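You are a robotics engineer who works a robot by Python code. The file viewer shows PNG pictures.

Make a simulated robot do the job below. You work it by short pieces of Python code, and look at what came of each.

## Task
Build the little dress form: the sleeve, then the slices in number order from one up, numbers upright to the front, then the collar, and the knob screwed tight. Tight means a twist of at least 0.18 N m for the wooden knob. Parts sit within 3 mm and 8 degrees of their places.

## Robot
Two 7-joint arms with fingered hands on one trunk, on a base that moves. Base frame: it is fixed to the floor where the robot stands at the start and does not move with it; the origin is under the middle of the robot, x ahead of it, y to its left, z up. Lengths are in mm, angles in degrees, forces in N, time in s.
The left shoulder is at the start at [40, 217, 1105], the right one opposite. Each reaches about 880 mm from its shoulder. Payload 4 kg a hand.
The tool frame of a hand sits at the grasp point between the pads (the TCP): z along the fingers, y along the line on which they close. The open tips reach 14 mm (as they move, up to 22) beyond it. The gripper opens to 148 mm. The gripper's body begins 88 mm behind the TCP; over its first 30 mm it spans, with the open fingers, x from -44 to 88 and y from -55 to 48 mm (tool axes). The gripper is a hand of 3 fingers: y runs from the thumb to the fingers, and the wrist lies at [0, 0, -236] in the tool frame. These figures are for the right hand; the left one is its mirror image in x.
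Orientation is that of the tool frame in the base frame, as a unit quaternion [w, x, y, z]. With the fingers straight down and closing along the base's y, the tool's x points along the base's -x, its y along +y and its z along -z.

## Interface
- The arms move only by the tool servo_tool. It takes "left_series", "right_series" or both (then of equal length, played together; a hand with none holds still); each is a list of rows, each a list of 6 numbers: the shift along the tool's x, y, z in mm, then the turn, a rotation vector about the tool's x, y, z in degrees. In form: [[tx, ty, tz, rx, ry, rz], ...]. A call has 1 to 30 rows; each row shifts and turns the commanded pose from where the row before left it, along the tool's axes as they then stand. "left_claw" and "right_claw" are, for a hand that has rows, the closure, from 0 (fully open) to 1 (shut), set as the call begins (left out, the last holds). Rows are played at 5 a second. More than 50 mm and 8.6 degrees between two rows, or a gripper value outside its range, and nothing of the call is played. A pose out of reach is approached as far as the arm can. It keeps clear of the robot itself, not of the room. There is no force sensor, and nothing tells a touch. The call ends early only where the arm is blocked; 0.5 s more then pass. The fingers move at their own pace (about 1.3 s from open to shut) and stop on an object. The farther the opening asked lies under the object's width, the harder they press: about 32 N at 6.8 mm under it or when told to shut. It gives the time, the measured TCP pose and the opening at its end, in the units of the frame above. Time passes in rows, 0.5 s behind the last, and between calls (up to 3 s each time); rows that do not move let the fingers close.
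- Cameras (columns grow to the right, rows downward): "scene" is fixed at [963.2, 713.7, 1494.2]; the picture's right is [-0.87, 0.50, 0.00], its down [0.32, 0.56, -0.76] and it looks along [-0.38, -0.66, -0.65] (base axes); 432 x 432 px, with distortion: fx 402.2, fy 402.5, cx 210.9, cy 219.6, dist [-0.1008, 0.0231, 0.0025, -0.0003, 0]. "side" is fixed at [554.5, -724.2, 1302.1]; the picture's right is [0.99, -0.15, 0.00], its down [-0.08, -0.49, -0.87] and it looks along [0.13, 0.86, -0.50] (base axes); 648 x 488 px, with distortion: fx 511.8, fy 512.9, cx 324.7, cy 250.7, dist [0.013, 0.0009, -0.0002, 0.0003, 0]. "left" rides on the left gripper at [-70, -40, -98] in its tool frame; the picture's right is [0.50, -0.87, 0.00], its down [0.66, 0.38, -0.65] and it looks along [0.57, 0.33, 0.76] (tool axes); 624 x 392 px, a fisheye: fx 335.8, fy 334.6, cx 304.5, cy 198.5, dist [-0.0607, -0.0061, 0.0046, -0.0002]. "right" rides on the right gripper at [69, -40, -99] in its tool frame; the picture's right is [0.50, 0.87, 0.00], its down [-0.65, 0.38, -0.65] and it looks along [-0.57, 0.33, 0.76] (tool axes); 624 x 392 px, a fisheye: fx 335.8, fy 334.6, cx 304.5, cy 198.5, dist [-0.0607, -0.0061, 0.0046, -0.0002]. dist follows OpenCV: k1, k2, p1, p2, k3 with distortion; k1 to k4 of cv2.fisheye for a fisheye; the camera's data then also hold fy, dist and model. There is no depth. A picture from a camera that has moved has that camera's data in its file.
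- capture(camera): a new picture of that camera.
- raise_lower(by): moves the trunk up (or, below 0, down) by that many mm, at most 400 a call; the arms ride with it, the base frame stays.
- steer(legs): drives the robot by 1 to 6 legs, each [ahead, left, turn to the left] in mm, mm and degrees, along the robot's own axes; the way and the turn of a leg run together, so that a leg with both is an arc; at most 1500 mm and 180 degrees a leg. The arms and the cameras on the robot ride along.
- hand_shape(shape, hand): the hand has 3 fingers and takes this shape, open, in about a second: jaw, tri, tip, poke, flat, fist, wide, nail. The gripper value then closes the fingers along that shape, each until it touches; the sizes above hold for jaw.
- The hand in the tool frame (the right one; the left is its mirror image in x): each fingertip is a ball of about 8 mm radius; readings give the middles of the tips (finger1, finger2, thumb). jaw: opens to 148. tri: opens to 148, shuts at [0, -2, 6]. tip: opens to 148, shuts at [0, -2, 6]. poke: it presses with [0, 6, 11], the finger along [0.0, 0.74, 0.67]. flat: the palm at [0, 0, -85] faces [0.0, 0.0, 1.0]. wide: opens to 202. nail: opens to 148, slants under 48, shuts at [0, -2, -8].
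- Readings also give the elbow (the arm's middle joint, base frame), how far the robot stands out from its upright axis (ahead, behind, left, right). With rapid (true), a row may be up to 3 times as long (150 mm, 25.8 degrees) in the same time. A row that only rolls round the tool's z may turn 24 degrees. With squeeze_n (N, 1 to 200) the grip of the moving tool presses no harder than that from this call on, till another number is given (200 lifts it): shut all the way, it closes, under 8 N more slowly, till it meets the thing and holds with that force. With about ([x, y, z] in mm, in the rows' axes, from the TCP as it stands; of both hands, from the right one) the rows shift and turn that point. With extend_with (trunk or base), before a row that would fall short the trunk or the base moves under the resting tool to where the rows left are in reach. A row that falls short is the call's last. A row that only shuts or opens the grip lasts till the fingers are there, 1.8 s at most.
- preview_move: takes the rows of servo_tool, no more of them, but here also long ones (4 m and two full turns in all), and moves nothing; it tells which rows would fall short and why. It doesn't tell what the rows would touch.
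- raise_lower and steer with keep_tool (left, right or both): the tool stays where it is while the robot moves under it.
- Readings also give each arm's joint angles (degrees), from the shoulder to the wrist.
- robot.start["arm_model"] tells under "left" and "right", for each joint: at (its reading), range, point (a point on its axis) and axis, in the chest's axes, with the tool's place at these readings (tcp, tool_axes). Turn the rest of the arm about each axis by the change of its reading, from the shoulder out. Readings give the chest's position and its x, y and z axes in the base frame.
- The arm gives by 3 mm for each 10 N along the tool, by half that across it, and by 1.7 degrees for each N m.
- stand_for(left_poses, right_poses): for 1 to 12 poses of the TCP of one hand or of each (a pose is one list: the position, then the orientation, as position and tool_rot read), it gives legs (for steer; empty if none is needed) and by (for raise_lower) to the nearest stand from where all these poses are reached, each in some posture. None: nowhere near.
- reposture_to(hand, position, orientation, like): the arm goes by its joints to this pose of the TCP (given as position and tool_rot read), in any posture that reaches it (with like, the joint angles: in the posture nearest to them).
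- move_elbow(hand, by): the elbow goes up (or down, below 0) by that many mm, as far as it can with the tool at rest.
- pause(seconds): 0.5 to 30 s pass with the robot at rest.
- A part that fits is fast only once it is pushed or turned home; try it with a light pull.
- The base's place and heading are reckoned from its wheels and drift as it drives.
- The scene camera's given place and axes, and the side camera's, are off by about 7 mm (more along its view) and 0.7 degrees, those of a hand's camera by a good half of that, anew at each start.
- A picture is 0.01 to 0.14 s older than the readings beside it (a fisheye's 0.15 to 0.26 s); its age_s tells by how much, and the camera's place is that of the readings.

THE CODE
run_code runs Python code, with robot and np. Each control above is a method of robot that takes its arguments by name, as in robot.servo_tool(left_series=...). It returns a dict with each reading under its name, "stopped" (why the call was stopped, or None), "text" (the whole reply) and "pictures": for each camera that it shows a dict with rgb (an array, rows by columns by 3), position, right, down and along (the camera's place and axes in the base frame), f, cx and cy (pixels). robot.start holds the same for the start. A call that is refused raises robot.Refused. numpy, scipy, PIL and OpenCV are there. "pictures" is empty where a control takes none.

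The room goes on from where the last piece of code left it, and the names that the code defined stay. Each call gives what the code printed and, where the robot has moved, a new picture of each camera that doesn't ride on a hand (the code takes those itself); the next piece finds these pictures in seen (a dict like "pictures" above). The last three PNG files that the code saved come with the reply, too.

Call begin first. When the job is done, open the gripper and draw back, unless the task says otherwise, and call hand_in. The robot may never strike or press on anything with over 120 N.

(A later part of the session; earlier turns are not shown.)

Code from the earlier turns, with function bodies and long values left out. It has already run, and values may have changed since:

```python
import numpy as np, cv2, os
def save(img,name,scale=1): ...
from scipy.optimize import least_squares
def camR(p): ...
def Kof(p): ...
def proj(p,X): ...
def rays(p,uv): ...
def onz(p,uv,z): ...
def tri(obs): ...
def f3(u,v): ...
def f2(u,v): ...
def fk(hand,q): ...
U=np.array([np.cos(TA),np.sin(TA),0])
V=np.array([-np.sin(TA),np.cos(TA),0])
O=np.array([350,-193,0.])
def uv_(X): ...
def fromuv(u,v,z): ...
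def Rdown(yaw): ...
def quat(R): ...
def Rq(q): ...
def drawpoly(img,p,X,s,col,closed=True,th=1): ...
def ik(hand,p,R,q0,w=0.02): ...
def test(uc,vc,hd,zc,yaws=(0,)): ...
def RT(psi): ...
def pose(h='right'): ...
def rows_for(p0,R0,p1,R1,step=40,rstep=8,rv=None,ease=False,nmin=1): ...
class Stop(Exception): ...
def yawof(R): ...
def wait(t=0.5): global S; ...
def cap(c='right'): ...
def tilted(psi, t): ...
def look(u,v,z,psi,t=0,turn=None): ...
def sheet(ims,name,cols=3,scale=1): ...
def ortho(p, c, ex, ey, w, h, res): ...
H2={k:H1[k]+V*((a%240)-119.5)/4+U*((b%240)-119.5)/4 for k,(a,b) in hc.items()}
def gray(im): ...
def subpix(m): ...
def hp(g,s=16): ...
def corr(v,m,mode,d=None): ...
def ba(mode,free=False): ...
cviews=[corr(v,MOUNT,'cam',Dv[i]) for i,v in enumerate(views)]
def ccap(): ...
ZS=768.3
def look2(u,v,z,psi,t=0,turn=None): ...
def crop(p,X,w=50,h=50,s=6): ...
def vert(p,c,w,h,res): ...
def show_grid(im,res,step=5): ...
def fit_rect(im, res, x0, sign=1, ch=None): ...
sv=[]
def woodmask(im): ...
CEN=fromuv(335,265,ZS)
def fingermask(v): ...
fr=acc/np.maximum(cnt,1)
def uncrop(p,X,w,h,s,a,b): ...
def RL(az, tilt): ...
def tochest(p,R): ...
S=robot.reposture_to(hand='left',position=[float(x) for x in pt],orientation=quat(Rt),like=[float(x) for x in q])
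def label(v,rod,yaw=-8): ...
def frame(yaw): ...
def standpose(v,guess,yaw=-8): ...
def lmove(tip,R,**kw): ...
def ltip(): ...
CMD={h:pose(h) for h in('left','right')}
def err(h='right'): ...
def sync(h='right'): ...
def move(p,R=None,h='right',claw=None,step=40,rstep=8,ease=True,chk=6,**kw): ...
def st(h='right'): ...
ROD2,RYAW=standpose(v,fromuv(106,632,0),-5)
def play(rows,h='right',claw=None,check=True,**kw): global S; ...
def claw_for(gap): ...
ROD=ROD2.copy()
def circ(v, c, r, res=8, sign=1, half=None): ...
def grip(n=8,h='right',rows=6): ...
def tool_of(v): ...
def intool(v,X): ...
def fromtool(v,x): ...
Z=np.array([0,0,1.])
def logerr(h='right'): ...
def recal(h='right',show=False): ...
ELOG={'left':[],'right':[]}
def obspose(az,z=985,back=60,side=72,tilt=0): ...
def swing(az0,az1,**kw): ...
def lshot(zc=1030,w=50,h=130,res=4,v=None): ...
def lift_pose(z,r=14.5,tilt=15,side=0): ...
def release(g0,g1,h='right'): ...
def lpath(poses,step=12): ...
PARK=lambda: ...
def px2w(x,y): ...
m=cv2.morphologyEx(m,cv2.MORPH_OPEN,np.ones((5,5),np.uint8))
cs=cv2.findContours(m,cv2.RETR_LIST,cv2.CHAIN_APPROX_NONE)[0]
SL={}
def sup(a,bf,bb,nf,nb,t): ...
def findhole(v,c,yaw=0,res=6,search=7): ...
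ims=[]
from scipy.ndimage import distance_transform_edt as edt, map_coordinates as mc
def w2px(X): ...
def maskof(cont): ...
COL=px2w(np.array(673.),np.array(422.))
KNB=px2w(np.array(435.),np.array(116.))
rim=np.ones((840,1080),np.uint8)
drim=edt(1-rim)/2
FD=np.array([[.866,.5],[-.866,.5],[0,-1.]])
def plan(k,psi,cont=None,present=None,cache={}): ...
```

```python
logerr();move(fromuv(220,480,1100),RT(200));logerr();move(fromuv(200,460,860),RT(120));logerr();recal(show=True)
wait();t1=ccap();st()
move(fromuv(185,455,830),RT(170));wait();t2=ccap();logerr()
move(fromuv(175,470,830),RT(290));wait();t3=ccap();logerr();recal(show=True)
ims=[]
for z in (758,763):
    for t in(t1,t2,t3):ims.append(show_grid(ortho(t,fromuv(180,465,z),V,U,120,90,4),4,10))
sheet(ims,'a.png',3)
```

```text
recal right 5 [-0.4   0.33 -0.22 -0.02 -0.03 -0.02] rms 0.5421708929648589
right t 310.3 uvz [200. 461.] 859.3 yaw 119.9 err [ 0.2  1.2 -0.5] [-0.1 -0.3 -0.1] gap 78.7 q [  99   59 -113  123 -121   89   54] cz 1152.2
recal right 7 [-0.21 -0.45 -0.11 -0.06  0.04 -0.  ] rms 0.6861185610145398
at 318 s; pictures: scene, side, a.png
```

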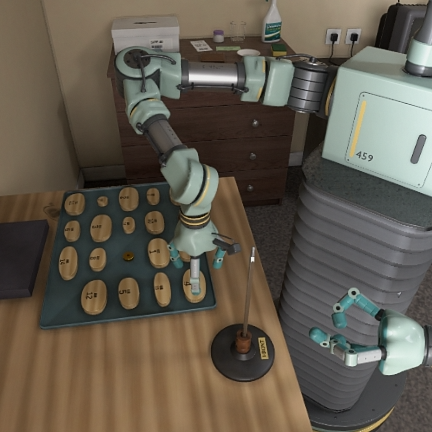

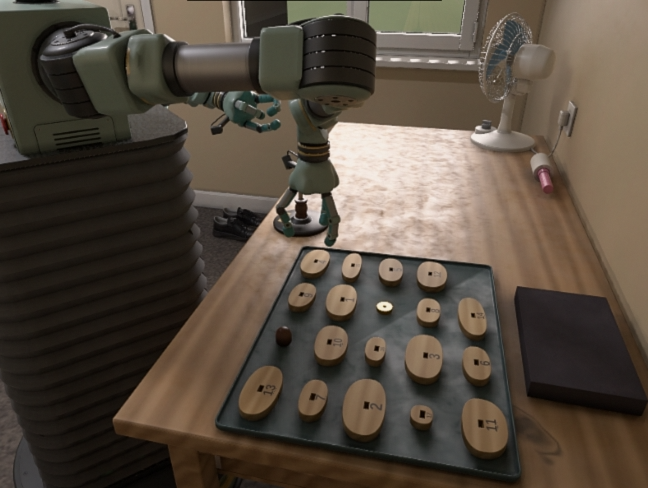

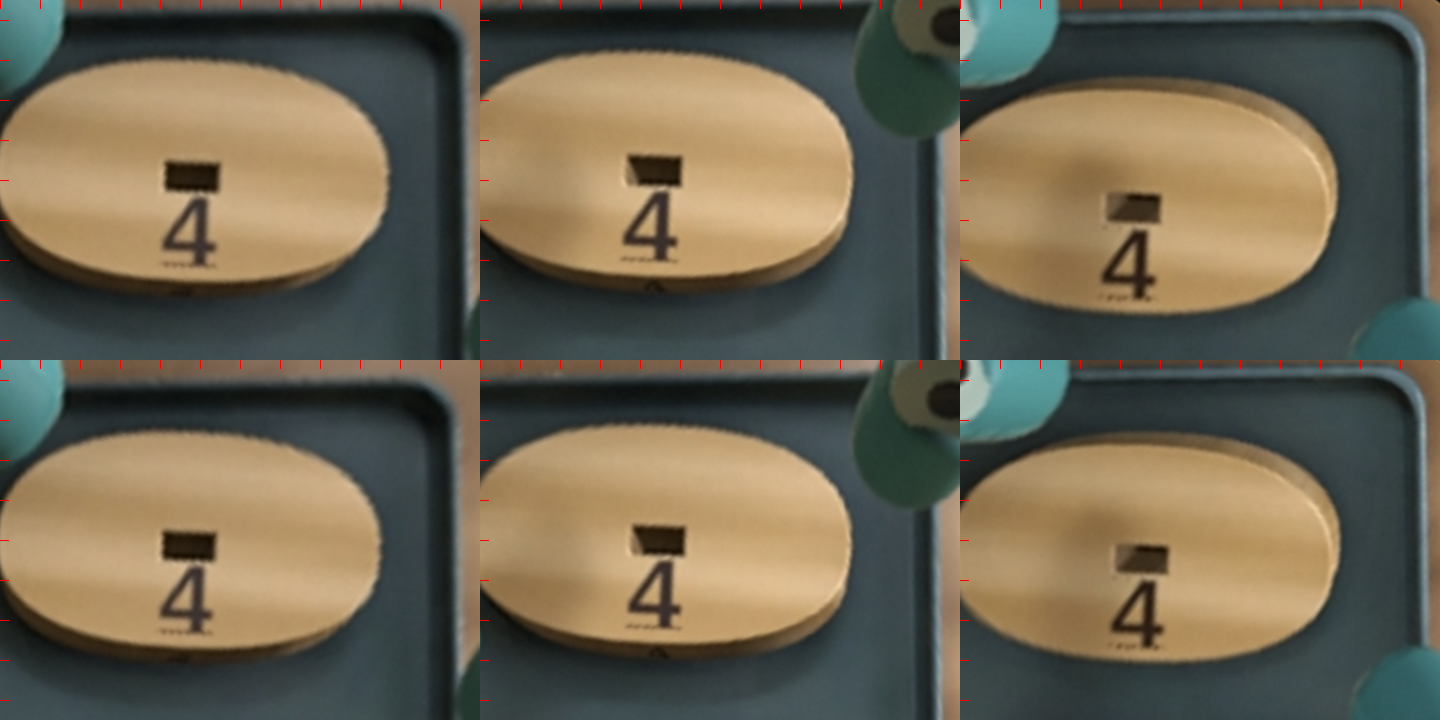

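```python
e1,e2=frame(0.7);TC=fromuv(336,273.5,ZS)
rim=np.ones((840,1080),np.uint8);cv2.fillPoly(rim,[np.round(w2px([TC+e1*a*191.5+e2*b*245 for a,b in((-1,-1),(-1,1),(1,1),(1,-1))])).astype(np.int32)],0)
drim=edt(1-rim)/2+0.6
for k in (2,4,6,9,11,13,14,15):
    out=[]
    for psi in (90,80,100,70,110,270,260,280,0,180):
        g=plan(k,psi+SL[k]['yaw']);out.append('%d:%.1f/%.0f'%(psi,g['clear'],g['mis'].max()))
    print('%2d'%k,' '.join(out))
def overlay(v,k,g,hole=None):
    c=SL[k]['hole'];im=ortho(v,c,V,U,150,120,4).copy();H,W=im.shape[:2]
    tp=lambda X:np.round((np.c_[(np.atleast_2d(X)-c)@V*4+(W-1)/2,(np.atleast_2d(X)-c)@U*4+(H-1)/2])*16).astype(np.int32)
    cv2.polylines(im,[tp(SL[k]['cont'])],True,(255,0,0),1,cv2.LINE_AA,4)
    D=FD@RT(g['psi'])[:,:2].T
    for t in tp(g['c']+D*(g['r']+g['extra'])):cv2.circle(im,tuple(t),8*4*16,(0,255,0),1,cv2.LINE_AA,4)
    return im
k=1;g=plan(k,90+SL[k]['yaw']);print(g)
move(fromuv(230,400,880),RT(180));logerr();move(np.r_[g['c'][:2],820],RT(g['psi']),claw=0);wait();logerr();recal(show=True)
v=ccap();save(overlay(v,k,g),'a.png');print(findhole(v,SL[k]['hole'],SL[k]['yaw']),SL[k]['hole'])
```

```text
2 90:5.9/34 80:5.7/34 100:2.8/39 70:3.3/32 110:-2.1/38 270:1.5/35 260:1.5/38 280:1.4/41 0:-4.4/28 180:1.8/30
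 4 90:1.8/35 80:-2.7/37 100:-2.3/33 70:-5.3/37 110:-4.1/29 270:-6.0/37 260:-6.3/39 280:-6.4/42 0:-5.1/31 180:-5.7/37
 6 90:1.1/38 80:1.1/30 100:1.2/45 70:1.2/33 110:1.4/29 270:3.7/37 260:3.3/35 280:1.8/35 0:1.5/35 180:1.0/33
 9 90:5.5/32 80:2.8/33 100:4.0/37 70:1.6/34 110:2.6/30 270:1.1/31 260:1.2/27 280:1.1/35 0:2.1/29 180:1.4/31
11 90:-7.4/30 80:-7.4/20 100:-7.4/30 70:-7.4/32 110:-7.4/37 270:-4.8/24 260:-4.4/28 280:-7.4/26 0:-7.4/25 180:-7.4/26
13 90:1.9/37 80:-1.7/38 100:2.0/35 70:-2.9/37 110:-0.3/32 270:-2.4/20 260:-2.3/44 280:-2.4/50 0:-1.8/27 180:-2.9/36
14 90:0.2/49 80:1.1/47 100:-0.0/52 70:1.2/39 110:-0.2/42 270:1.4/51 260:1.6/53 280:0.3/45 0:0.2/33 180:1.1/34
15 90:5.6/52 80:5.2/45 100:5.8/46 70:3.6/43 110:6.3/40 270:4.9/55 260:5.2/48 280:4.0/46 0:6.6/34 180:2.4/33
{'c': array([706.1 ,  22.03, 768.3 ]), 'r': np.float64(41.95460937077716), 'mis': array([35.33, 33.94,  0.05]), 'clear': np.float64(6.724456447452473), 'extra': np.float64(8.5), 'own': np.float64(6.724456447452473), 'oth': np.float64(7.954276277947411), 'psi': np.float64(94.28422961532706)}
recal right 9 [ 0.26  0.15 -0.29  0.04 -0.01  0.02] rms 0.7725300649104485
(array([713.95,  18.63, 768.3 ]), np.float64(3.9973153465631417), array([13.01,  6.87]), np.float64(0.03765999023971811), np.float32(0.925538)) [714.4   19.69 768.3 ]
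at 325 s; pictures: scene, side, a.png
```

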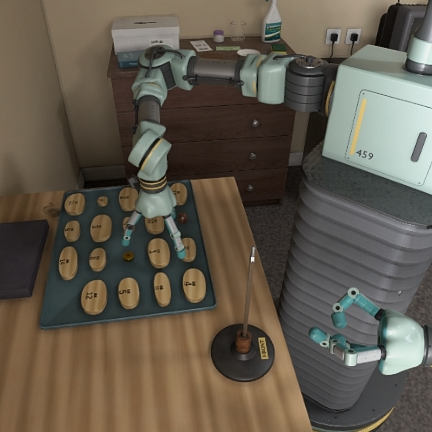

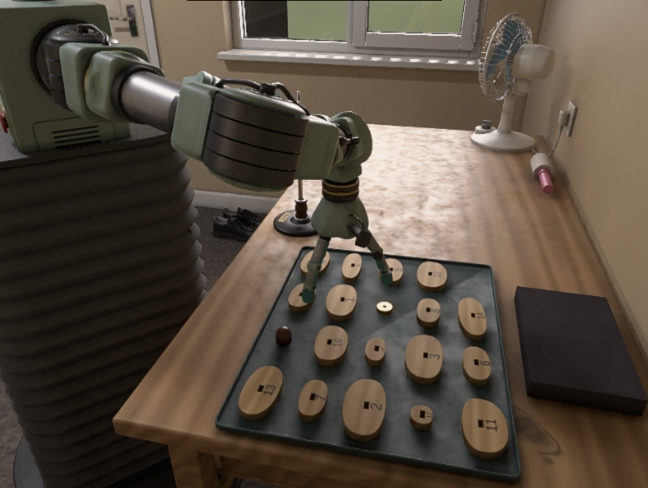

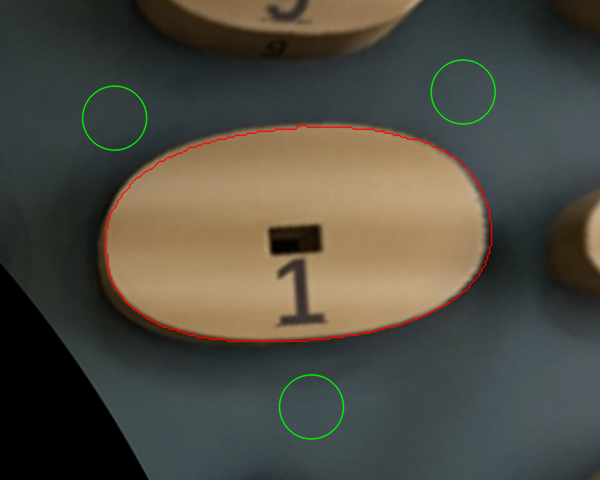

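```python
ZG=770.0
def inhand(v,xh,yawh):
    # refine hole pose on the tool plane z=xh[2]; returns tool coords and yaw relative to the hand's table yaw
    p,Rt=tool_of(v);psi=yawof(Rt);w=dict(v)
    Rn=RT(psi);Q=Rn@Rt.T  # level the view so the tool axis is exactly vertical
    w['position']=p+Q@(v['position']-p);w['right'],w['down'],w['along']=camR(v)@Q.T
    hh,yw,wh,e,s=findhole(w,p+Rn@xh,psi+yawh,res=8,search=4)
    return Rn.T@(hh-p),(yw-psi+180)%360-180,wh,e,w
def pick(k,g,n=8,extra=None):
    global HOLD
    ex=min(g['extra'],5) if extra is None else extra;gap=2*(g['r']+ex-8);R=RT(g['psi'])
    move(np.r_[g['c'][:2],795],R,claw=claw_for(gap),step=10);play([[0]*6]*3,claw=claw_for(gap));logerr();recal()
    move(np.r_[g['c'][:2],ZG],R,step=4);st();print(' tips',S['right_fingertips'])
    va=ccap();ha=findhole(va,SL[k]['hole'],SL[k]['yaw'])
    grip(n);v0=ccap()
    h0=findhole(v0,ha[0],ha[1]);x0=intool(v0,h0[0]);x0,y0,wh0,e,_=inhand(v0,x0,h0[1]-g['psi'])
    move(np.r_[g['c'][:2],790],R,step=4);move(np.r_[g['c'][:2],830],R,step=12);wait();v1=ccap();logerr()
    x1,y1,wh1,e,w=inhand(v1,x0,y0)
    print(' before',intool(va,ha[0]),ha[2],'gripped',x0,round(y0,1),wh0,'lifted',x1,round(y1,1),wh1,'gap',S['right_finger_gap'])
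    HOLD=dict(k=k,x=x1,yaw=y1,gap=S['right_finger_gap'],r=g['r'])
    return va,v0,v1
vs=pick(1,g)
sheet([w['rgb'][40:330,90:530] for w in vs],'a.png',3,1.1)
```

```text
right t 330.3 uvz [251. 332.] 770.0 yaw 94.5 err [-0.1  0.3  0. ] [0.2 0.1 0.2] gap 78.0 q [  80   78 -110  118 -128   77   63] cz 1156.5
 tips [[42.0, 23.8, 5.9], [-40.6, 23.7, 5.9], [-0.3, -47.3, 5.5]]
grip 62.7 [[32.6, 17.3, 5.8], [-32.0, 18.1, 5.3], [0.0, -40.8, 6.1]]
 before [ 1.59 -8.73  2.46] [13.23  6.98] gripped [ -0.77 -11.28   2.36] -91.9 [13.3   7.03] lifted [ -1.   -11.51   2.36] -92.2 [13.25  7.1 ] gap 62.9
at 337 s; pictures: scene, side, a.png
```

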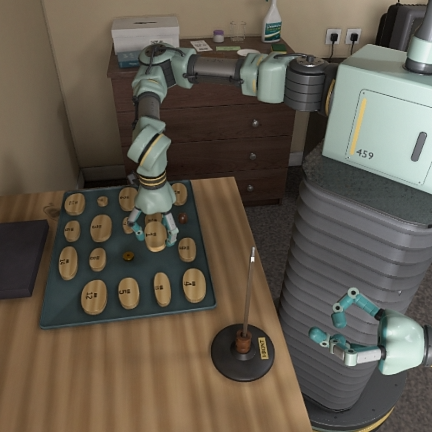

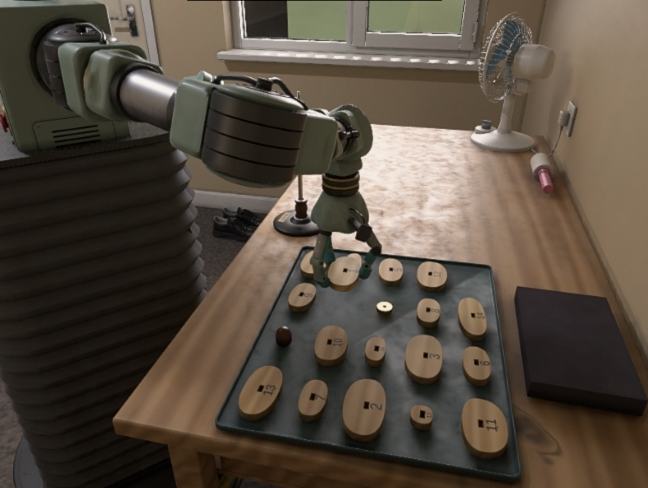

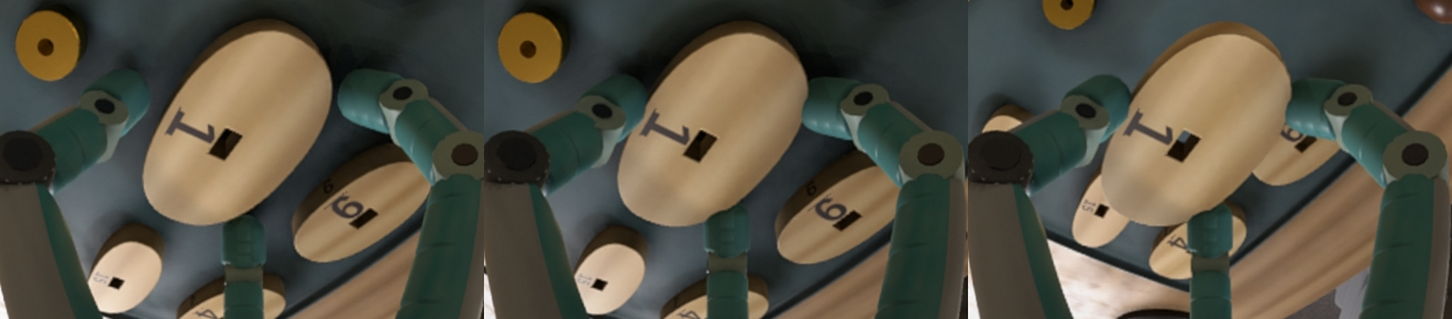

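```python
TH=13.0
def place_pose(zbot,corr=np.zeros(3),dyaw=0):
    psi=RYAW+180-HOLD['yaw']+dyaw;R=RT(psi);xb=HOLD['x']+[0,0,HOLD.get('th',TH)]
    return np.r_[ROD[:2],zbot]+corr-R@xb,R
def carry(zb=1063):
    p0,R0=CMD['right'];p,R=place_pose(zb)
    up=fromuv(270,450,1115)
    # first up and inward with half of the turn, then over the rod
    q7=S['right_joint angles'][6];psi0=yawof(R0);d=(yawof(R)-psi0)%360
    if q7<-40 or (HOLD.get('dir',0)<0):d-=360
    move(np.r_[p0[:2],880],R0);logerr()
    move(up,RT(psi0+d*0.6),step=30);logerr();recal()
    move(np.r_[p[:2],1115],R,step=25);logerr();recal()
    move(p,R,step=10);logerr();recal();move(p,R,ease=False);st()
carry()
lmove(*obspose(-10,z=965));logerr('left');recal('left');wait();vA=cap('left')
play(swing(-10,-62,z=965),'left');wait();vB=cap('left');st('left');st()
v=ccap();print(inhand(v,HOLD['x'],HOLD['yaw'])[:4])
sheet([vA['rgb'],vB['rgb'],v['rgb']],'left.png',3,0.8)
sheet([show_grid(vert(w,ROD,70,70,8)[0],8) for w in(vA,vB)],'a.png',2)
```

```text
right t 348.6 uvz [114. 637.] 1079.6 yaw -93.2 err [-0.7 -0.2  1.2] [-0.1 -0.1 -0.1] gap 63.2 q [ 116   27  -97  100 -103  111  -96] cz 1154.6
left t 354.9 uvz [136. 729.] 962.1 yaw 114.8 err [ 0.   0.6 -0.1] [ 0.  -0.1 -0.1] gap 0.2 q [  55   11  -42   52  160 -100  -55] cz 1156.2
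right t 354.9 uvz [115. 637.] 1079.3 yaw -93.2 err [ 0.5 -0.4  0.9] [-0.1 -0.1 -0.1] gap 63.2 q [ 116   27  -97  100 -103  111  -96] cz 1156.2
(array([ -0.49, -11.89,   2.36]), np.float64(-91.73506052896293), array([13.04,  7.84]), np.float64(0.06111237178498974))
at 355 s; pictures: scene, side, left.png, a.png
```

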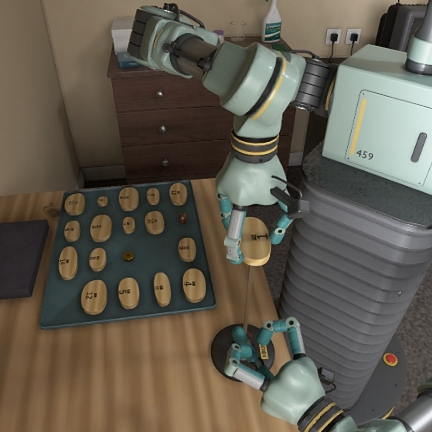

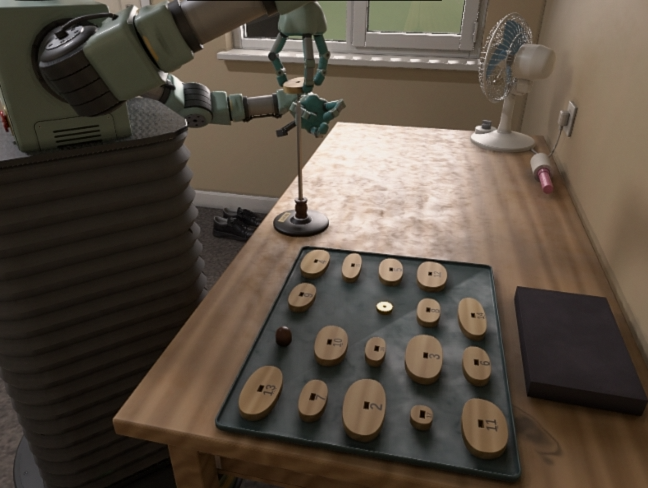

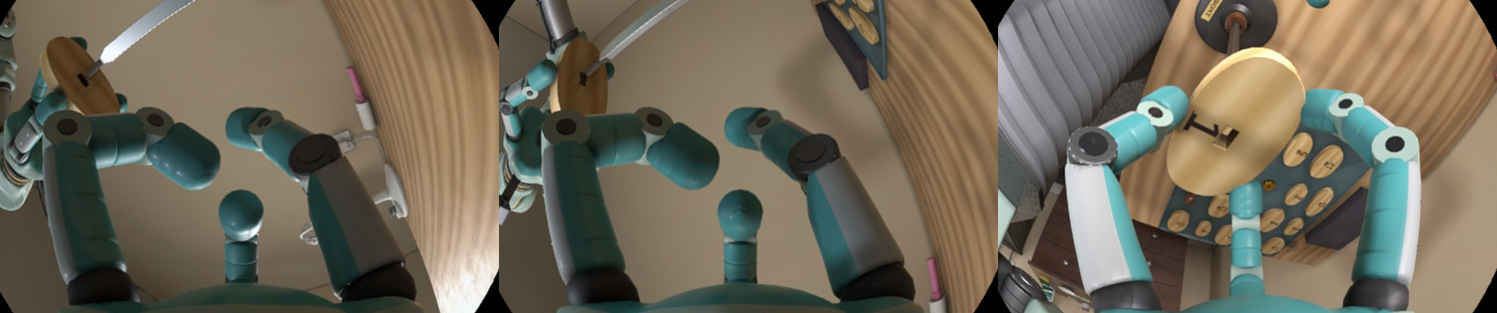

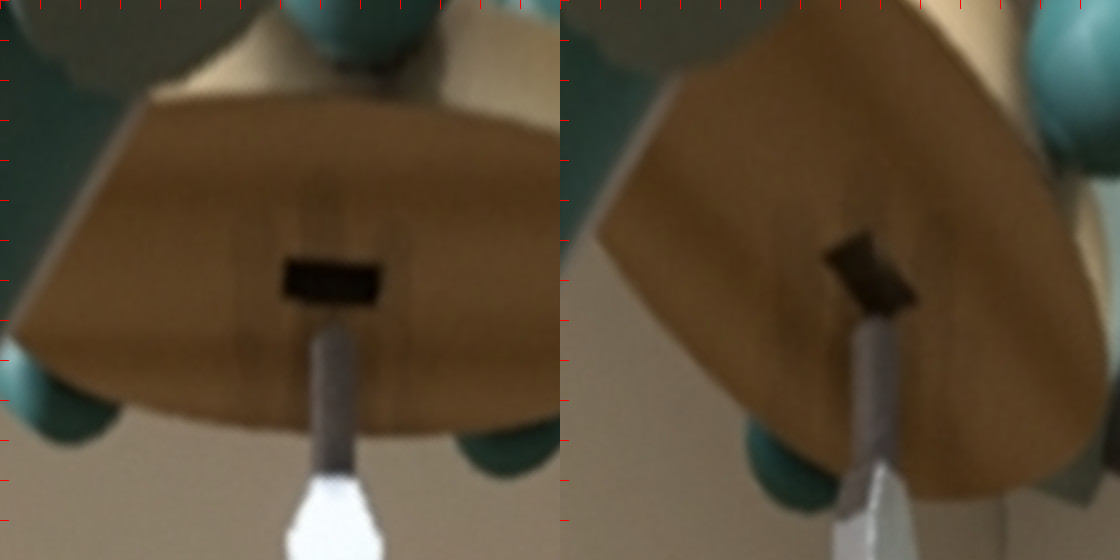

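```python
def lrot(v): return v['R']
dm=[]
for w,(a,b) in((vA,(333,335)),(vB,(315,325))):
    im,ex=vert(w,ROD,70,70,8);X=ROD+ex*(a-279.5)/8-Z*(b-279.5)/8
    d=ROD-X;ray=(ROD-w['position']);ray/=np.linalg.norm(ray);d-=ray*(d@ray);dm.append(w['R'].T@d)
print(dm);LM=np.mean(dm,0)
def lcap():
    v=cap('left');v['position']=v['position']+v['R']@LM;return v
for w in(vA,vB):w['position']=w['position']+w['R']@LM
def studlat(v,z0=1041,z1=1052,wd=5.6):
    res=10;im,ex=vert(v,np.r_[ROD[:2],(z0+z1)/2],26,z1-z0,res)
    g=np.log(im.astype(float).mean(0)+15);d=np.linalg.norm(np.gradient(cv2.GaussianBlur(g[None],(0,0),1.5)[0],axis=0),axis=1)
    best=None
    for w_ in range(int(wd*res)-5,int(wd*res)+6):
        s=np.sqrt(d[:-w_]*d[w_:]);i=np.argmax(s)
        if best is None or s[i]>best[0]:best=(s[i],i,w_)
    _,i,w_=best
    ce=lambda j:(np.arange(j-4,j+5)*d[j-4:j+5]**2).sum()/(d[j-4:j+5]**2).sum()
    a,b=ce(max(i,4)),ce(min(i+w_,len(d)-5))
    return ((a+b)/2-(len(d)-1)/2)/res,(b-a)/res,ex
def underhole(v,zb,kind='rect',r=3.3):
    c=np.r_[ROD[:2],zb]
    if kind=='rect':
        hh,yw,wh,e,s=findhole(v,c,RYAW,res=6,search=7)
    else:
        g=gray(ortho(v,c,V,U,2*r+18,2*r+18,6));n=int((2*r+4)*6);T=np.ones((n,n),np.float32);cv2.circle(T,(n//2,n//2),int(r*6),0,-1)
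        x,y,s=subpix(cv2.matchTemplate(g,T,cv2.TM_CCOEFF_NORMED));c=c+V*(x+n//2-(g.shape[1]-1)/2)/6+U*(y+n//2-(g.shape[0]-1)/2)/6
        hh,rr,e=circ(v,c,r);yw=RYAW;wh=np.array([rr,rr])
    # lateral offset in the vertical plane through the rod
    d=np.r_[ROD[:2]-v['position'][:2],0];D=np.linalg.norm(d);d/=D;ex=np.cross(d,Z);q=hh-v['position']
    return (q@ex)*D/(q@d),yw,wh,s,hh
def latoff(v,zb,**kw):
    sl,sw,ex=studlat(v);hl,yw,wh,s,hh=underhole(v,zb,**kw)
    im=vert(v,ROD,40,45,7)[0].copy()
    cv2.line(im,(int(round(139.5+sl*7)),200),(int(round(139.5+sl*7)),300),(0,255,0),1);cv2.line(im,(int(round(139.5+hl*7)),50),(int(round(139.5+hl*7)),170),(255,0,0),1)
    print('  stud %.2f w %.1f | hole %.2f yaw %.1f wh %s ncc %.2f | off %.2f'%(sl,sw,hl,yw,wh,s,hl-sl))
    return dict(off=hl-sl,ex=ex,yaw=yw,im=im,ok=s>0.6 and 4.8<sw<6.4,sl=sl)
def solve_off(ms):
    A=np.array([m['ex'][:2] for m in ms]);b=np.array([m['off'] for m in ms]);d=np.r_[np.linalg.lstsq(A,b,rcond=None)[0],0]
    f1,f2_=frame(RYAW);print('  hole minus stud: across %.2f along %.2f'%(d@f1,d@f2_));return d
mA=latoff(vA,1063);mB=latoff(vB,1063);d=solve_off([mA,mB])
CORR=-d;move(*place_pose(1063,CORR),ease=False);wait();mB2=latoff(lcap(),1063)
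play(swing(-62,-10,z=965),'left');wait();st('left');mA2=latoff(lcap(),1063);d=solve_off([mA2,mB2])
sheet([m['im'] for m in(mA,mB,mA2,mB2)],'a.png',4)
```

```text
[array([ 6.68,  4.11, -3.41]), array([ 4.49,  3.38, -2.71])]
  stud 1.14 w 5.6 | hole 1.00 yaw -5.7 wh [12.28  6.33] ncc 0.90 | off -0.14
  stud -1.00 w 6.1 | hole -1.55 yaw -5.9 wh [12.86  6.88] ncc 0.88 | off -0.54
  hole minus stud: across 0.59 along 0.07
  stud -1.05 w 6.0 | hole -1.24 yaw -5.3 wh [12.96  6.96] ncc 0.87 | off -0.19
left t 359.3 uvz [ 52. 718.] 962.5 yaw 0.0 err [ 1.  -0.4  0.3] [ 0.  -0.  -0.1] gap 0.2 q [ 14  23 -26 125  66 -41  -9] cz 1156.3
  stud -0.10 w 4.7 | hole -1.40 yaw -5.9 wh [12.33  6.34] ncc 0.91 | off -1.30
  hole minus stud: across -0.60 along 1.39
at 359 s; pictures: scene, side, a.png
```

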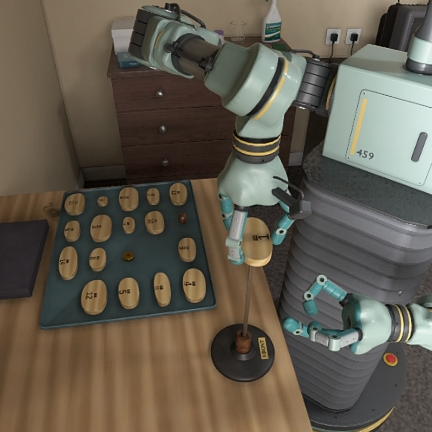

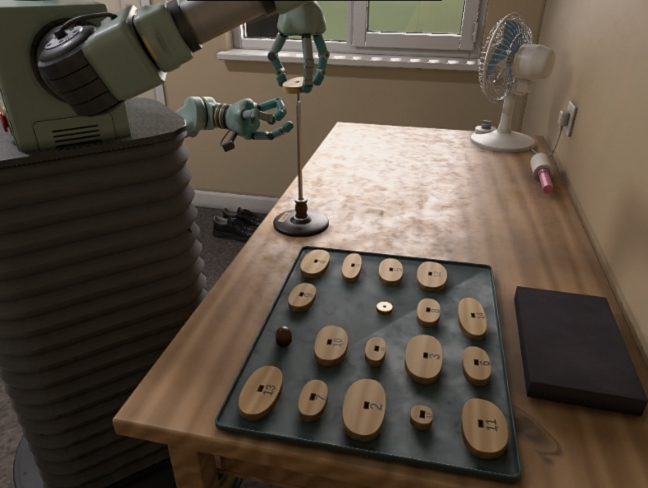

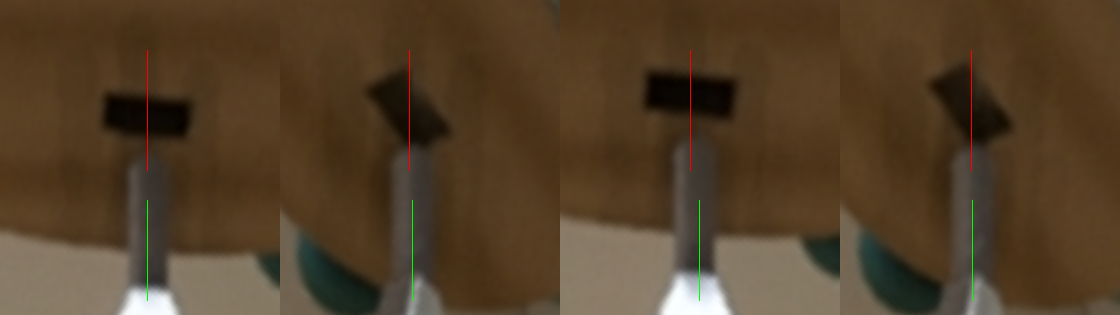

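```python
def studlat(v,z0=1043,z1=1054,wd=5.7):
    res=10;im,ex=vert(v,np.r_[ROD[:2],(z0+z1)/2],26,z1-z0,res)
    g=cv2.GaussianBlur(np.log(im.astype(np.float32)+15),(0,0),1.5);gx=np.median(np.gradient(g,axis=1),axis=0);d=np.linalg.norm(gx,axis=1)
    best=None
    for w_ in range(int(wd*res)-4,int(wd*res)+5):
        s=np.sqrt(d[:-w_]*d[w_:]);i=np.argmax(s)
        if best is None or s[i]>best[0]:best=(s[i],i,w_)
    _,i,w_=best
    ce=lambda j:(np.arange(j-4,j+5)*d[j-4:j+5]**2).sum()/(d[j-4:j+5]**2).sum()
    a,b=ce(max(i,4)),ce(min(i+w_,len(d)-5))
    return ((a+b)/2-(len(d)-1)/2)/res,(b-a)/res,ex
mA2=latoff(lcap(),1063);d=solve_off([mA2,mB2])
def slip(v,vref):
    # shift of the held slice's printed face in the right picture, in mm
    p,Rt=tool_of(vref);c=p+Rt@HOLD['x'];e1,e2=frame(yawof(Rt)+HOLD['yaw']);L=HOLD.get('patch',12)
    w=dict(vref);w['rgb']=v['rgb'];c=c+e1*(4+L/2)
    T=gray(ortho(vref,c,e2,e1,20,L,5));G=gray(ortho(w,c,e2,e1,36,L+16,5));x,y,s=subpix(cv2.matchTemplate(G,T,cv2.TM_CCOEFF_NORMED))
    return np.array([(x-40)/5,(y-40)/5,s])
vref=ccap();ims=[];ims2=[]
for zb,stp in ((1052,1.5),(1040,3),(1030,2),(1015,3)):
    move(*place_pose(zb,CORR),step=stp,ease=False);wait();v=ccap();sl=slip(v,vref);print(zb,sl,err()[0])
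    ims.append(lshot(1025,70,100,4,lcap()));ims2.append(cv2.resize(v['rgb'][110:250,210:350],None,fx=2,fy=2,interpolation=cv2.INTER_CUBIC))
    if np.hypot(*sl[:2])>1.5:break
sheet([np.vstack([a,b]) for a,b in zip(ims,ims2)],'a.png',4)
```

```text
stud -0.75 w 6.0 | hole -1.42 yaw -5.7 wh [12.33  6.25] ncc 0.91 | off -0.66
  hole minus stud: across -0.19 along 0.69
1052 [ 0.03 -0.07  1.  ] [-0.54  0.94  0.04]
1040 [0.03 0.   1.  ] [-0.86 -0.16  0.54]
1030 [0.05 0.03 1.  ] [-0.99  0.44  0.34]
1015 [ 0.07 -0.06  0.99] [0.93 0.77 0.54]
at 368 s; pictures: scene, side, a.png
```

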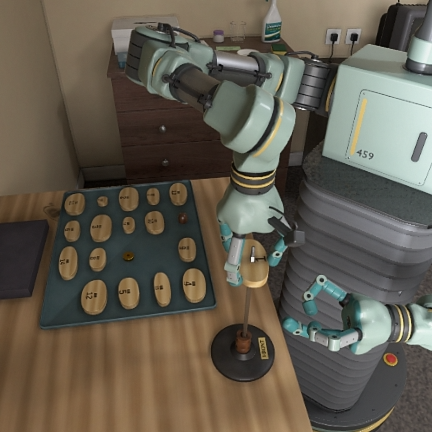

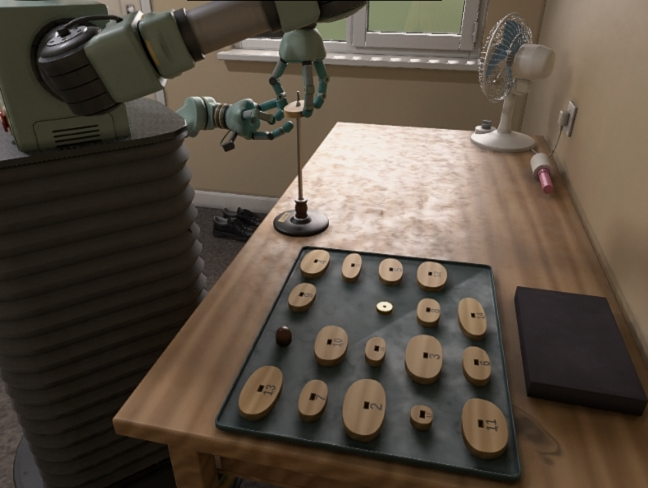

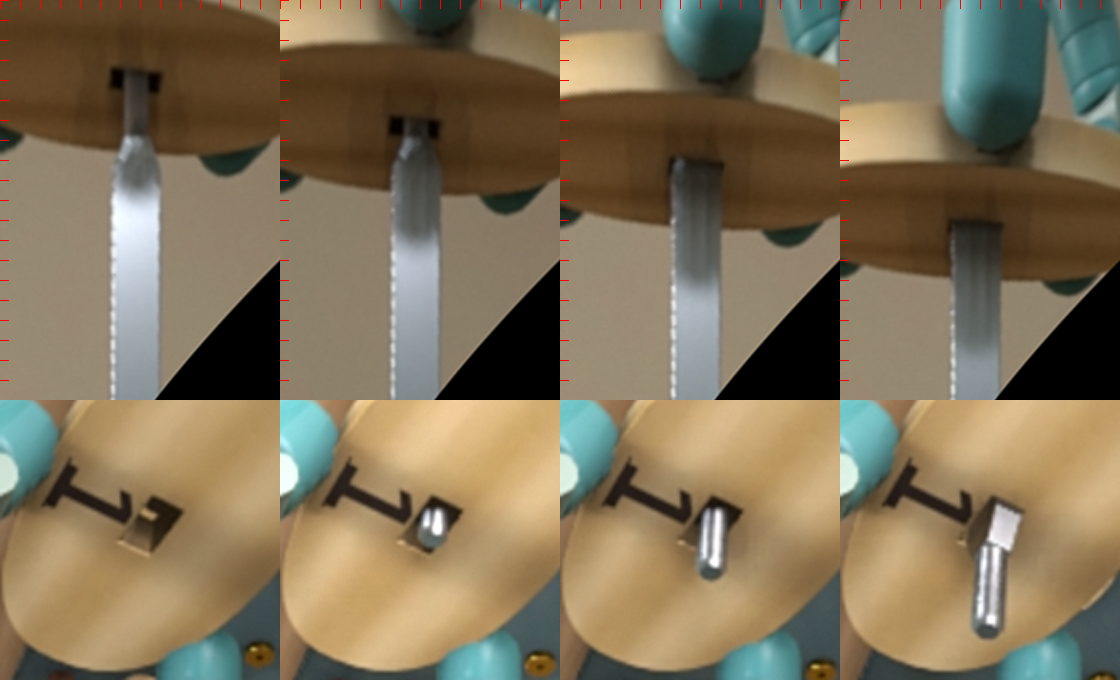

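```python
def sideshot(s=3): return cv2.resize(cap('side')['rgb'][70:250,225:345],None,fx=s,fy=s,interpolation=cv2.INTER_CUBIC)
def elevator(top,zb=1000,below=16,first=False):
    ims=[]
    move(*place_pose(zb,CORR),step=4,ease=False)
    z=zb-below
    lmove(*lift_pose(z-22,60,5));logerr('left');lmove(*lift_pose(z-12,24,5),step=10);logerr('left');recal('left');lmove(*lift_pose(z,tilt=5),step=4);st('left')
    ims.append(sideshot())
    g=S['right_finger_gap'];release(g,g+14)
    ims.append(sideshot())
    p0,R0=CMD['right'];move(p0+Z*15,R0,step=5);move(np.r_[p0[:2],1100],R0,step=20);logerr()
    zf=top+(12 if first else 21.5)
    lpath([lift_pose(z-4,tilt=5),lift_pose(zf+10,tilt=15)],step=12);lmove(*lift_pose(zf,tilt=15),step=3,ease=False);st('left')
    ims.append(sideshot())
    lpath([lift_pose(top+12.5,30,15),lift_pose(top+12.5,46,15)],step=4);lmove(*lift_pose(top+16,75,15),step=12)
    wait();ims.append(sideshot())
    return ims
ims=elevator(812,first=True)
lmove(*obspose(-8,z=860,back=75,side=30,tilt=10));wait();vl=lcap()
ims.append(show_grid(vert(vl,np.r_[ROD[:2],800],120,180,3)[0],3,10))
sheet(ims,'a.png',5);save(vl['rgb'],'left.png')
```

```text
left t 374.0 uvz [ 82. 638.] 982.1 yaw -96.3 err [ 0.1 -0.9  0.4] [ 0.1  0.  -0.1] gap 0.2 q [ 13   6 -32 134  43 -66  14] cz 1155.9
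left t 384.8 uvz [ 81. 638.] 823.5 yaw -95.7 err [-0.8 -0.2  0.7] [ 0.  -0.1 -0.1] gap 0.2 q [  7  14 -40 118  35 -45   4] cz 1156.1
at 391 s; pictures: scene, side, a.png, left.png
```

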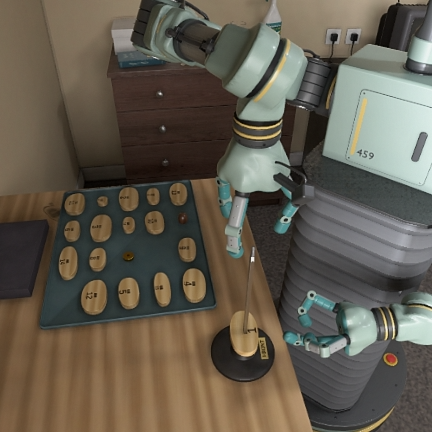

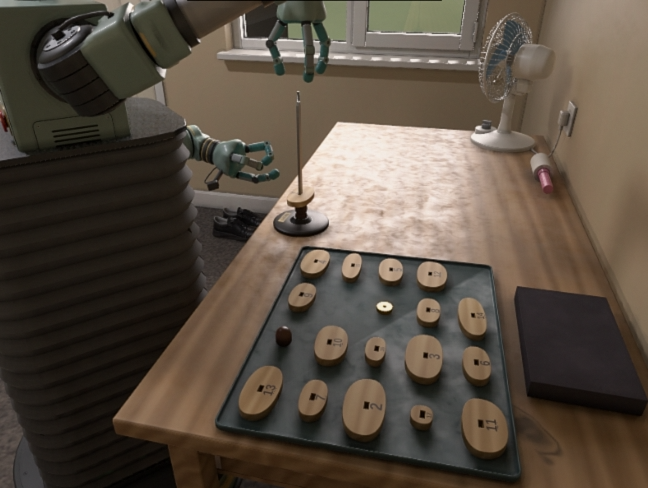

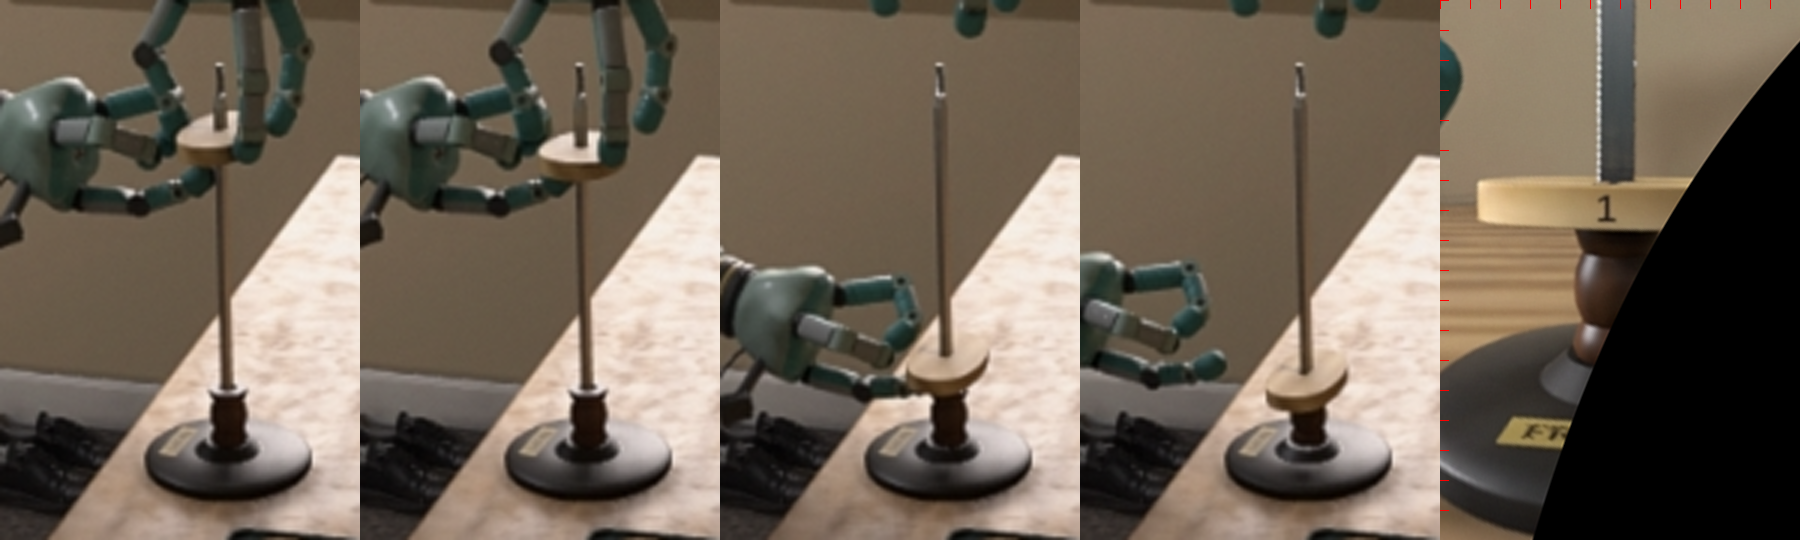

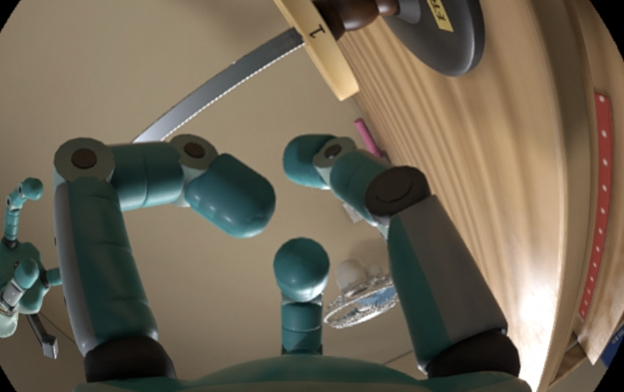

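```python
lv=[]
for az,z,back,side,tilt in((-10,965,60,72,0),(-10,1030,70,70,0),(-10,1085,70,60,0),(-10,1110,70,20,15),(-35,1060,80,0,0),(-35,1100,90,50,30)):
    lmove(*obspose(az,z=z,back=back,side=side,tilt=tilt));wait();logerr('left');recal('left');lv.append(cap('left'))
st('left')
sheet([show_grid(vert(w,ROD-Z*15,36,60,7)[0],7) for w in lv],'a.png',6)
lmove(*obspose(-10,z=965));st('left')
```

```text
left t 398.8 uvz [ 34. 676.] 1106.0 yaw -100.3 err [ 3.1  7.  -2.8] [-0.7 -1.2 -0.1] gap 0.2 q [ 52  28 -39 145  69 -85  58] cz 1155.4
Traceback (most recent call last):
  File "code50", line 4, in <module>
    lmove(*obspose(az,z=z,back=back,side=side,tilt=tilt));wait();logerr('left');recal('left');lv.append(cap('left'))
    ~~~~~^^^^^^^^^^^^^^^^^^^^^^^^^^^^^^^^^^^^^^^^^^^^^^^^
  File "code28", line 3, in lmove
    def lmove(tip,R,**kw): move(np.array(tip)-R@TIPL,R,h='left',**kw)
                           ~~~~^^^^^^^^^^^^^^^^^^^^^^^^^^^^^^^^^^^^^^
  File "code32", line 34, in move
    st(h);raise Stop('off target %s %s'%(e,ea))
          ^^^^^^^^^^^^^^^^^^^^^^^^^^^^^^^^^^^^^
Stop: off target [ 3.1   6.96 -2.85] [-0.67 -1.19 -0.1 ]
at 399 s; pictures: scene, side
```

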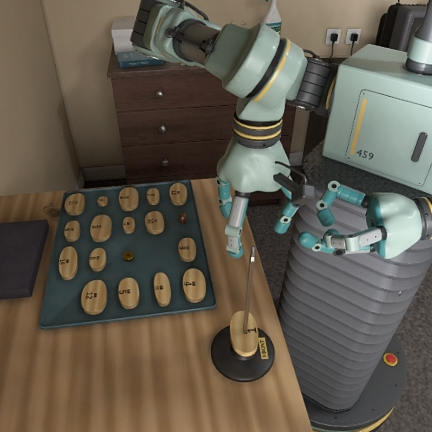

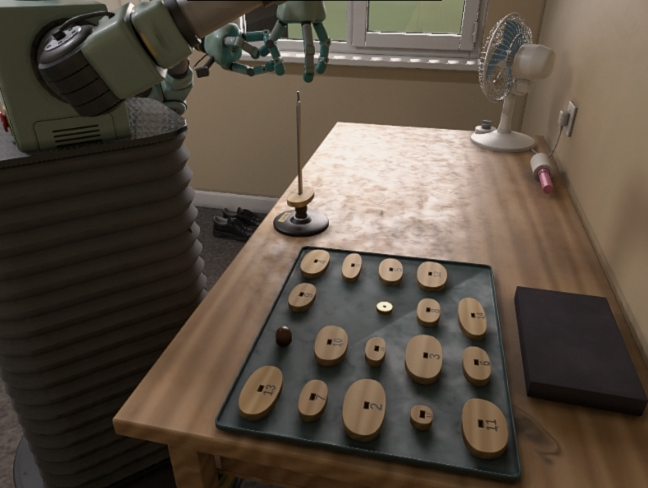

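```python
st();print(S['right_fingertips'],S['left_fingertips'])
lmove(*obspose(-20,z=1020,back=70,side=80),chk=0);st('left')
sync('left');ELOG['left']=[];logerr('left')
move(fromuv(270,450,1100),RT(190));logerr();recal()
for az,z,back,side,tilt in((-35,1060,80,0,0),(-40,1090,90,50,25),(-40,980,80,30,0)):
    lmove(*obspose(az,z=z,back=back,side=side,tilt=tilt));wait();logerr('left');recal('left');lv.append(cap('left'));st('left')
sheet([show_grid(vert(w,ROD-Z*15,36,60,7)[0],7) for w in lv],'a.png',6)
lmove(*obspose(-10,z=965));st('left')
```

```text
right t 398.8 uvz [114. 639.] 1100.7 yaw -93.2 err [-0.2  1.6  0.7] [-0.1 -0.1 -0.1] gap 76.7 q [ 118   27  -97   98 -101  113  -98] cz 1155.4
[[39.7, 23.0, 5.3], [-40.5, 22.7, 5.3], [-0.7, -45.4, 5.6]] [[-16.9, 10.5, -32.7], [16.8, 10.6, -31.7], [0.6, -0.8, 6.8]]
left t 400.5 uvz [ 65. 744.] 1014.5 yaw 80.2 err [ 6.3  5.9 -2.7] [-0.8 -1.3 -0.3] gap 0.2 q [ 32  34 -37 117  91 -33 -20] cz 1155.1
left t 405.4 uvz [ 31. 684.] 1058.3 yaw -107.9 err [-0.6 -1.   0.5] [0.1 0.1 0. ] gap 0.2 q [ 40  38 -40 122 110 -41 -22] cz 1154.9
left t 407.9 uvz [ 62. 738.] 1091.7 yaw -129.6 err [0.4 0.4 1.1] [0.  0.1 0.1] gap 0.2 q [ 70  38 -52 106 125 -68  -7] cz 1154.9
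left t 410.5 uvz [ 58. 714.] 976.9 yaw 92.0 err [ 1.3 -0.4 -0.2] [-0.  -0.2 -0.2] gap 0.2 q [ 34  30 -36 102 132 -57 -47] cz 1154.9
left t 412.4 uvz [ 50. 719.] 962.2 yaw -39.2 err [-0.7 -0.2  0. ] [-0.1  0.2 -0.2] gap 0.2 q [ 16  27 -31 125  62 -36  -4] cz 1154.9
at 412 s; pictures: scene, side, a.png
```

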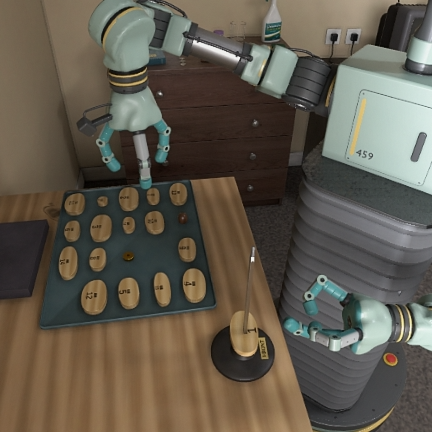

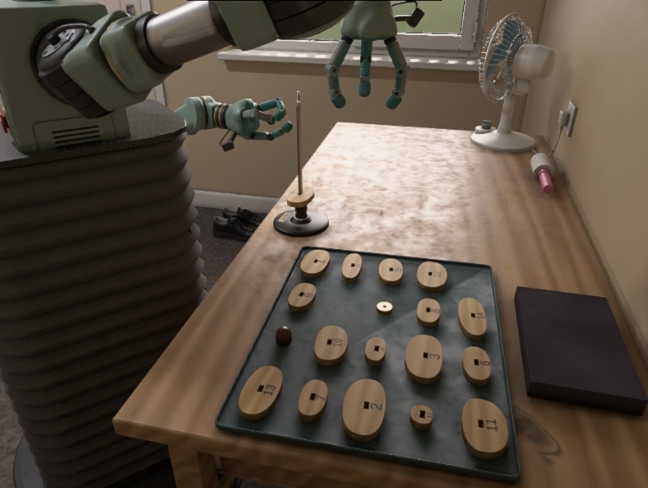

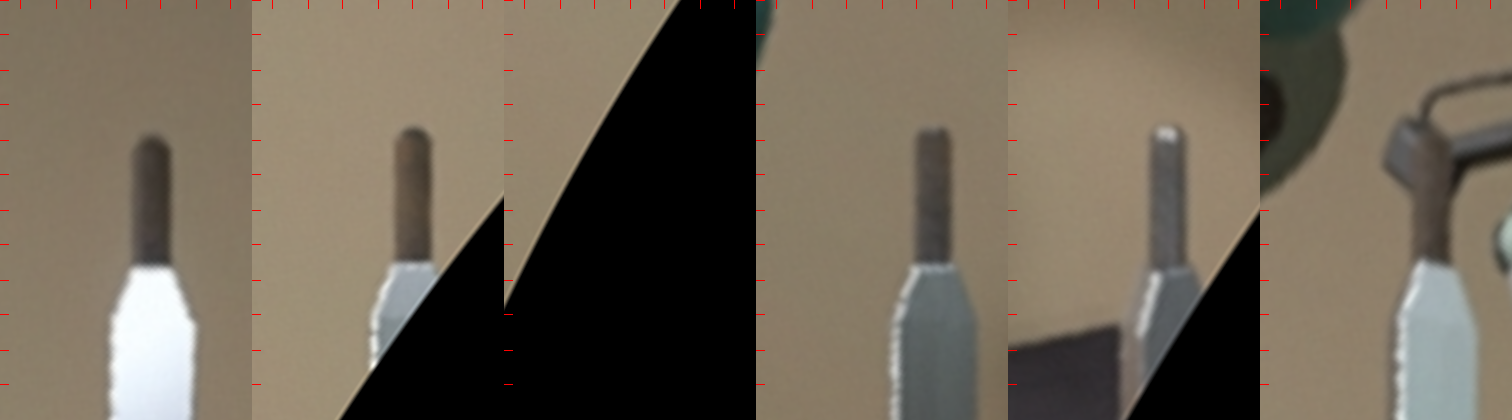

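```python
ob=[(0,152,145),(1,161,132),(3,178,128),(4,159,131),(5,171,130)]
oo=[]
for i,a,b in ob:
    w=lv[i];ex=vert(w,ROD-Z*15,36,60,1)[1];oo.append((w,proj(w,ROD-Z*15+ex*(a-125.5)/7-Z*(b-209.5)/7)[0]))
def f(x):
    out=[]
    for w,q in oo:
        u=dict(w);u['position']=w['position']+w['R']@x;out+=list(proj(u,ROD)[0]-q)
    return np.r_[out,x*0.15]
s=least_squares(f,LM);print(LM,s.x,s.fun);LM=s.x
def stackview(top,show=True):
    lmove(*obspose(-8,z=max(top+25,850),back=80,side=5,tilt=8));wait();vl=lcap()
    return vl
def stackim(vl,top,h=100,res=4):
    im=show_grid(vert(vl,np.r_[ROD[:2],top],120,h,res)[0],res,10);return im
vl=stackview(830);im=stackim(vl,830)
lmove(*obspose(-10,z=965))
def hover(k,psi):
    g=plan(k,psi+SL[k]['yaw']);p0,R0=CMD['right'];psi1=g['psi']
    if p0[2]>1000 and (p0-O)@V>500: move(fromuv(270,450,1100),RT((yawof(R0)%360+psi1%360)/2 if abs(yawof(R0)%360-psi1%360)<200 else psi1));logerr()
    move(np.r_[g['c'][:2],880],RT(psi1),claw=0.1);logerr();recal();move(np.r_[g['c'][:2],820],RT(psi1));wait();logerr();recal()
    v=ccap();h=findhole(v,SL[k]['hole'],SL[k]['yaw']);d=h[0]-SL[k]['hole']
    print(k,'hole shift',np.round([d@U,d@V],1),'yaw %.1f (map %.1f)'%(h[1],SL[k]['yaw']),h[2],'clear %.1f'%g['clear']);st()
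    return g,v
g,v=hover(2,90)
sheet([im,overlay(v,2,g)[40:440,60:540]],'a.png',2)
```

```text
[ 5.58  3.74 -3.06] [ 5.14  2.21 -4.89] [-0.75 -1.53  0.26 -0.04 -0.09  1.95 -0.97 -0.43  1.35  0.01  0.77  0.33 -0.73]
2 hole shift [ 0.1 -1.4] yaw 1.1 (map 1.9) [13.17  6.96] clear 5.9
right t 424.2 uvz [328.  93.] 821.4 yaw 92.1 err [0.  0.7 1.2] [ 0.2 -0.   0.1] gap 131.6 q [ 123  111 -126   99 -135  106    1] cz 1152.4
at 424 s; pictures: scene, side, a.png
```

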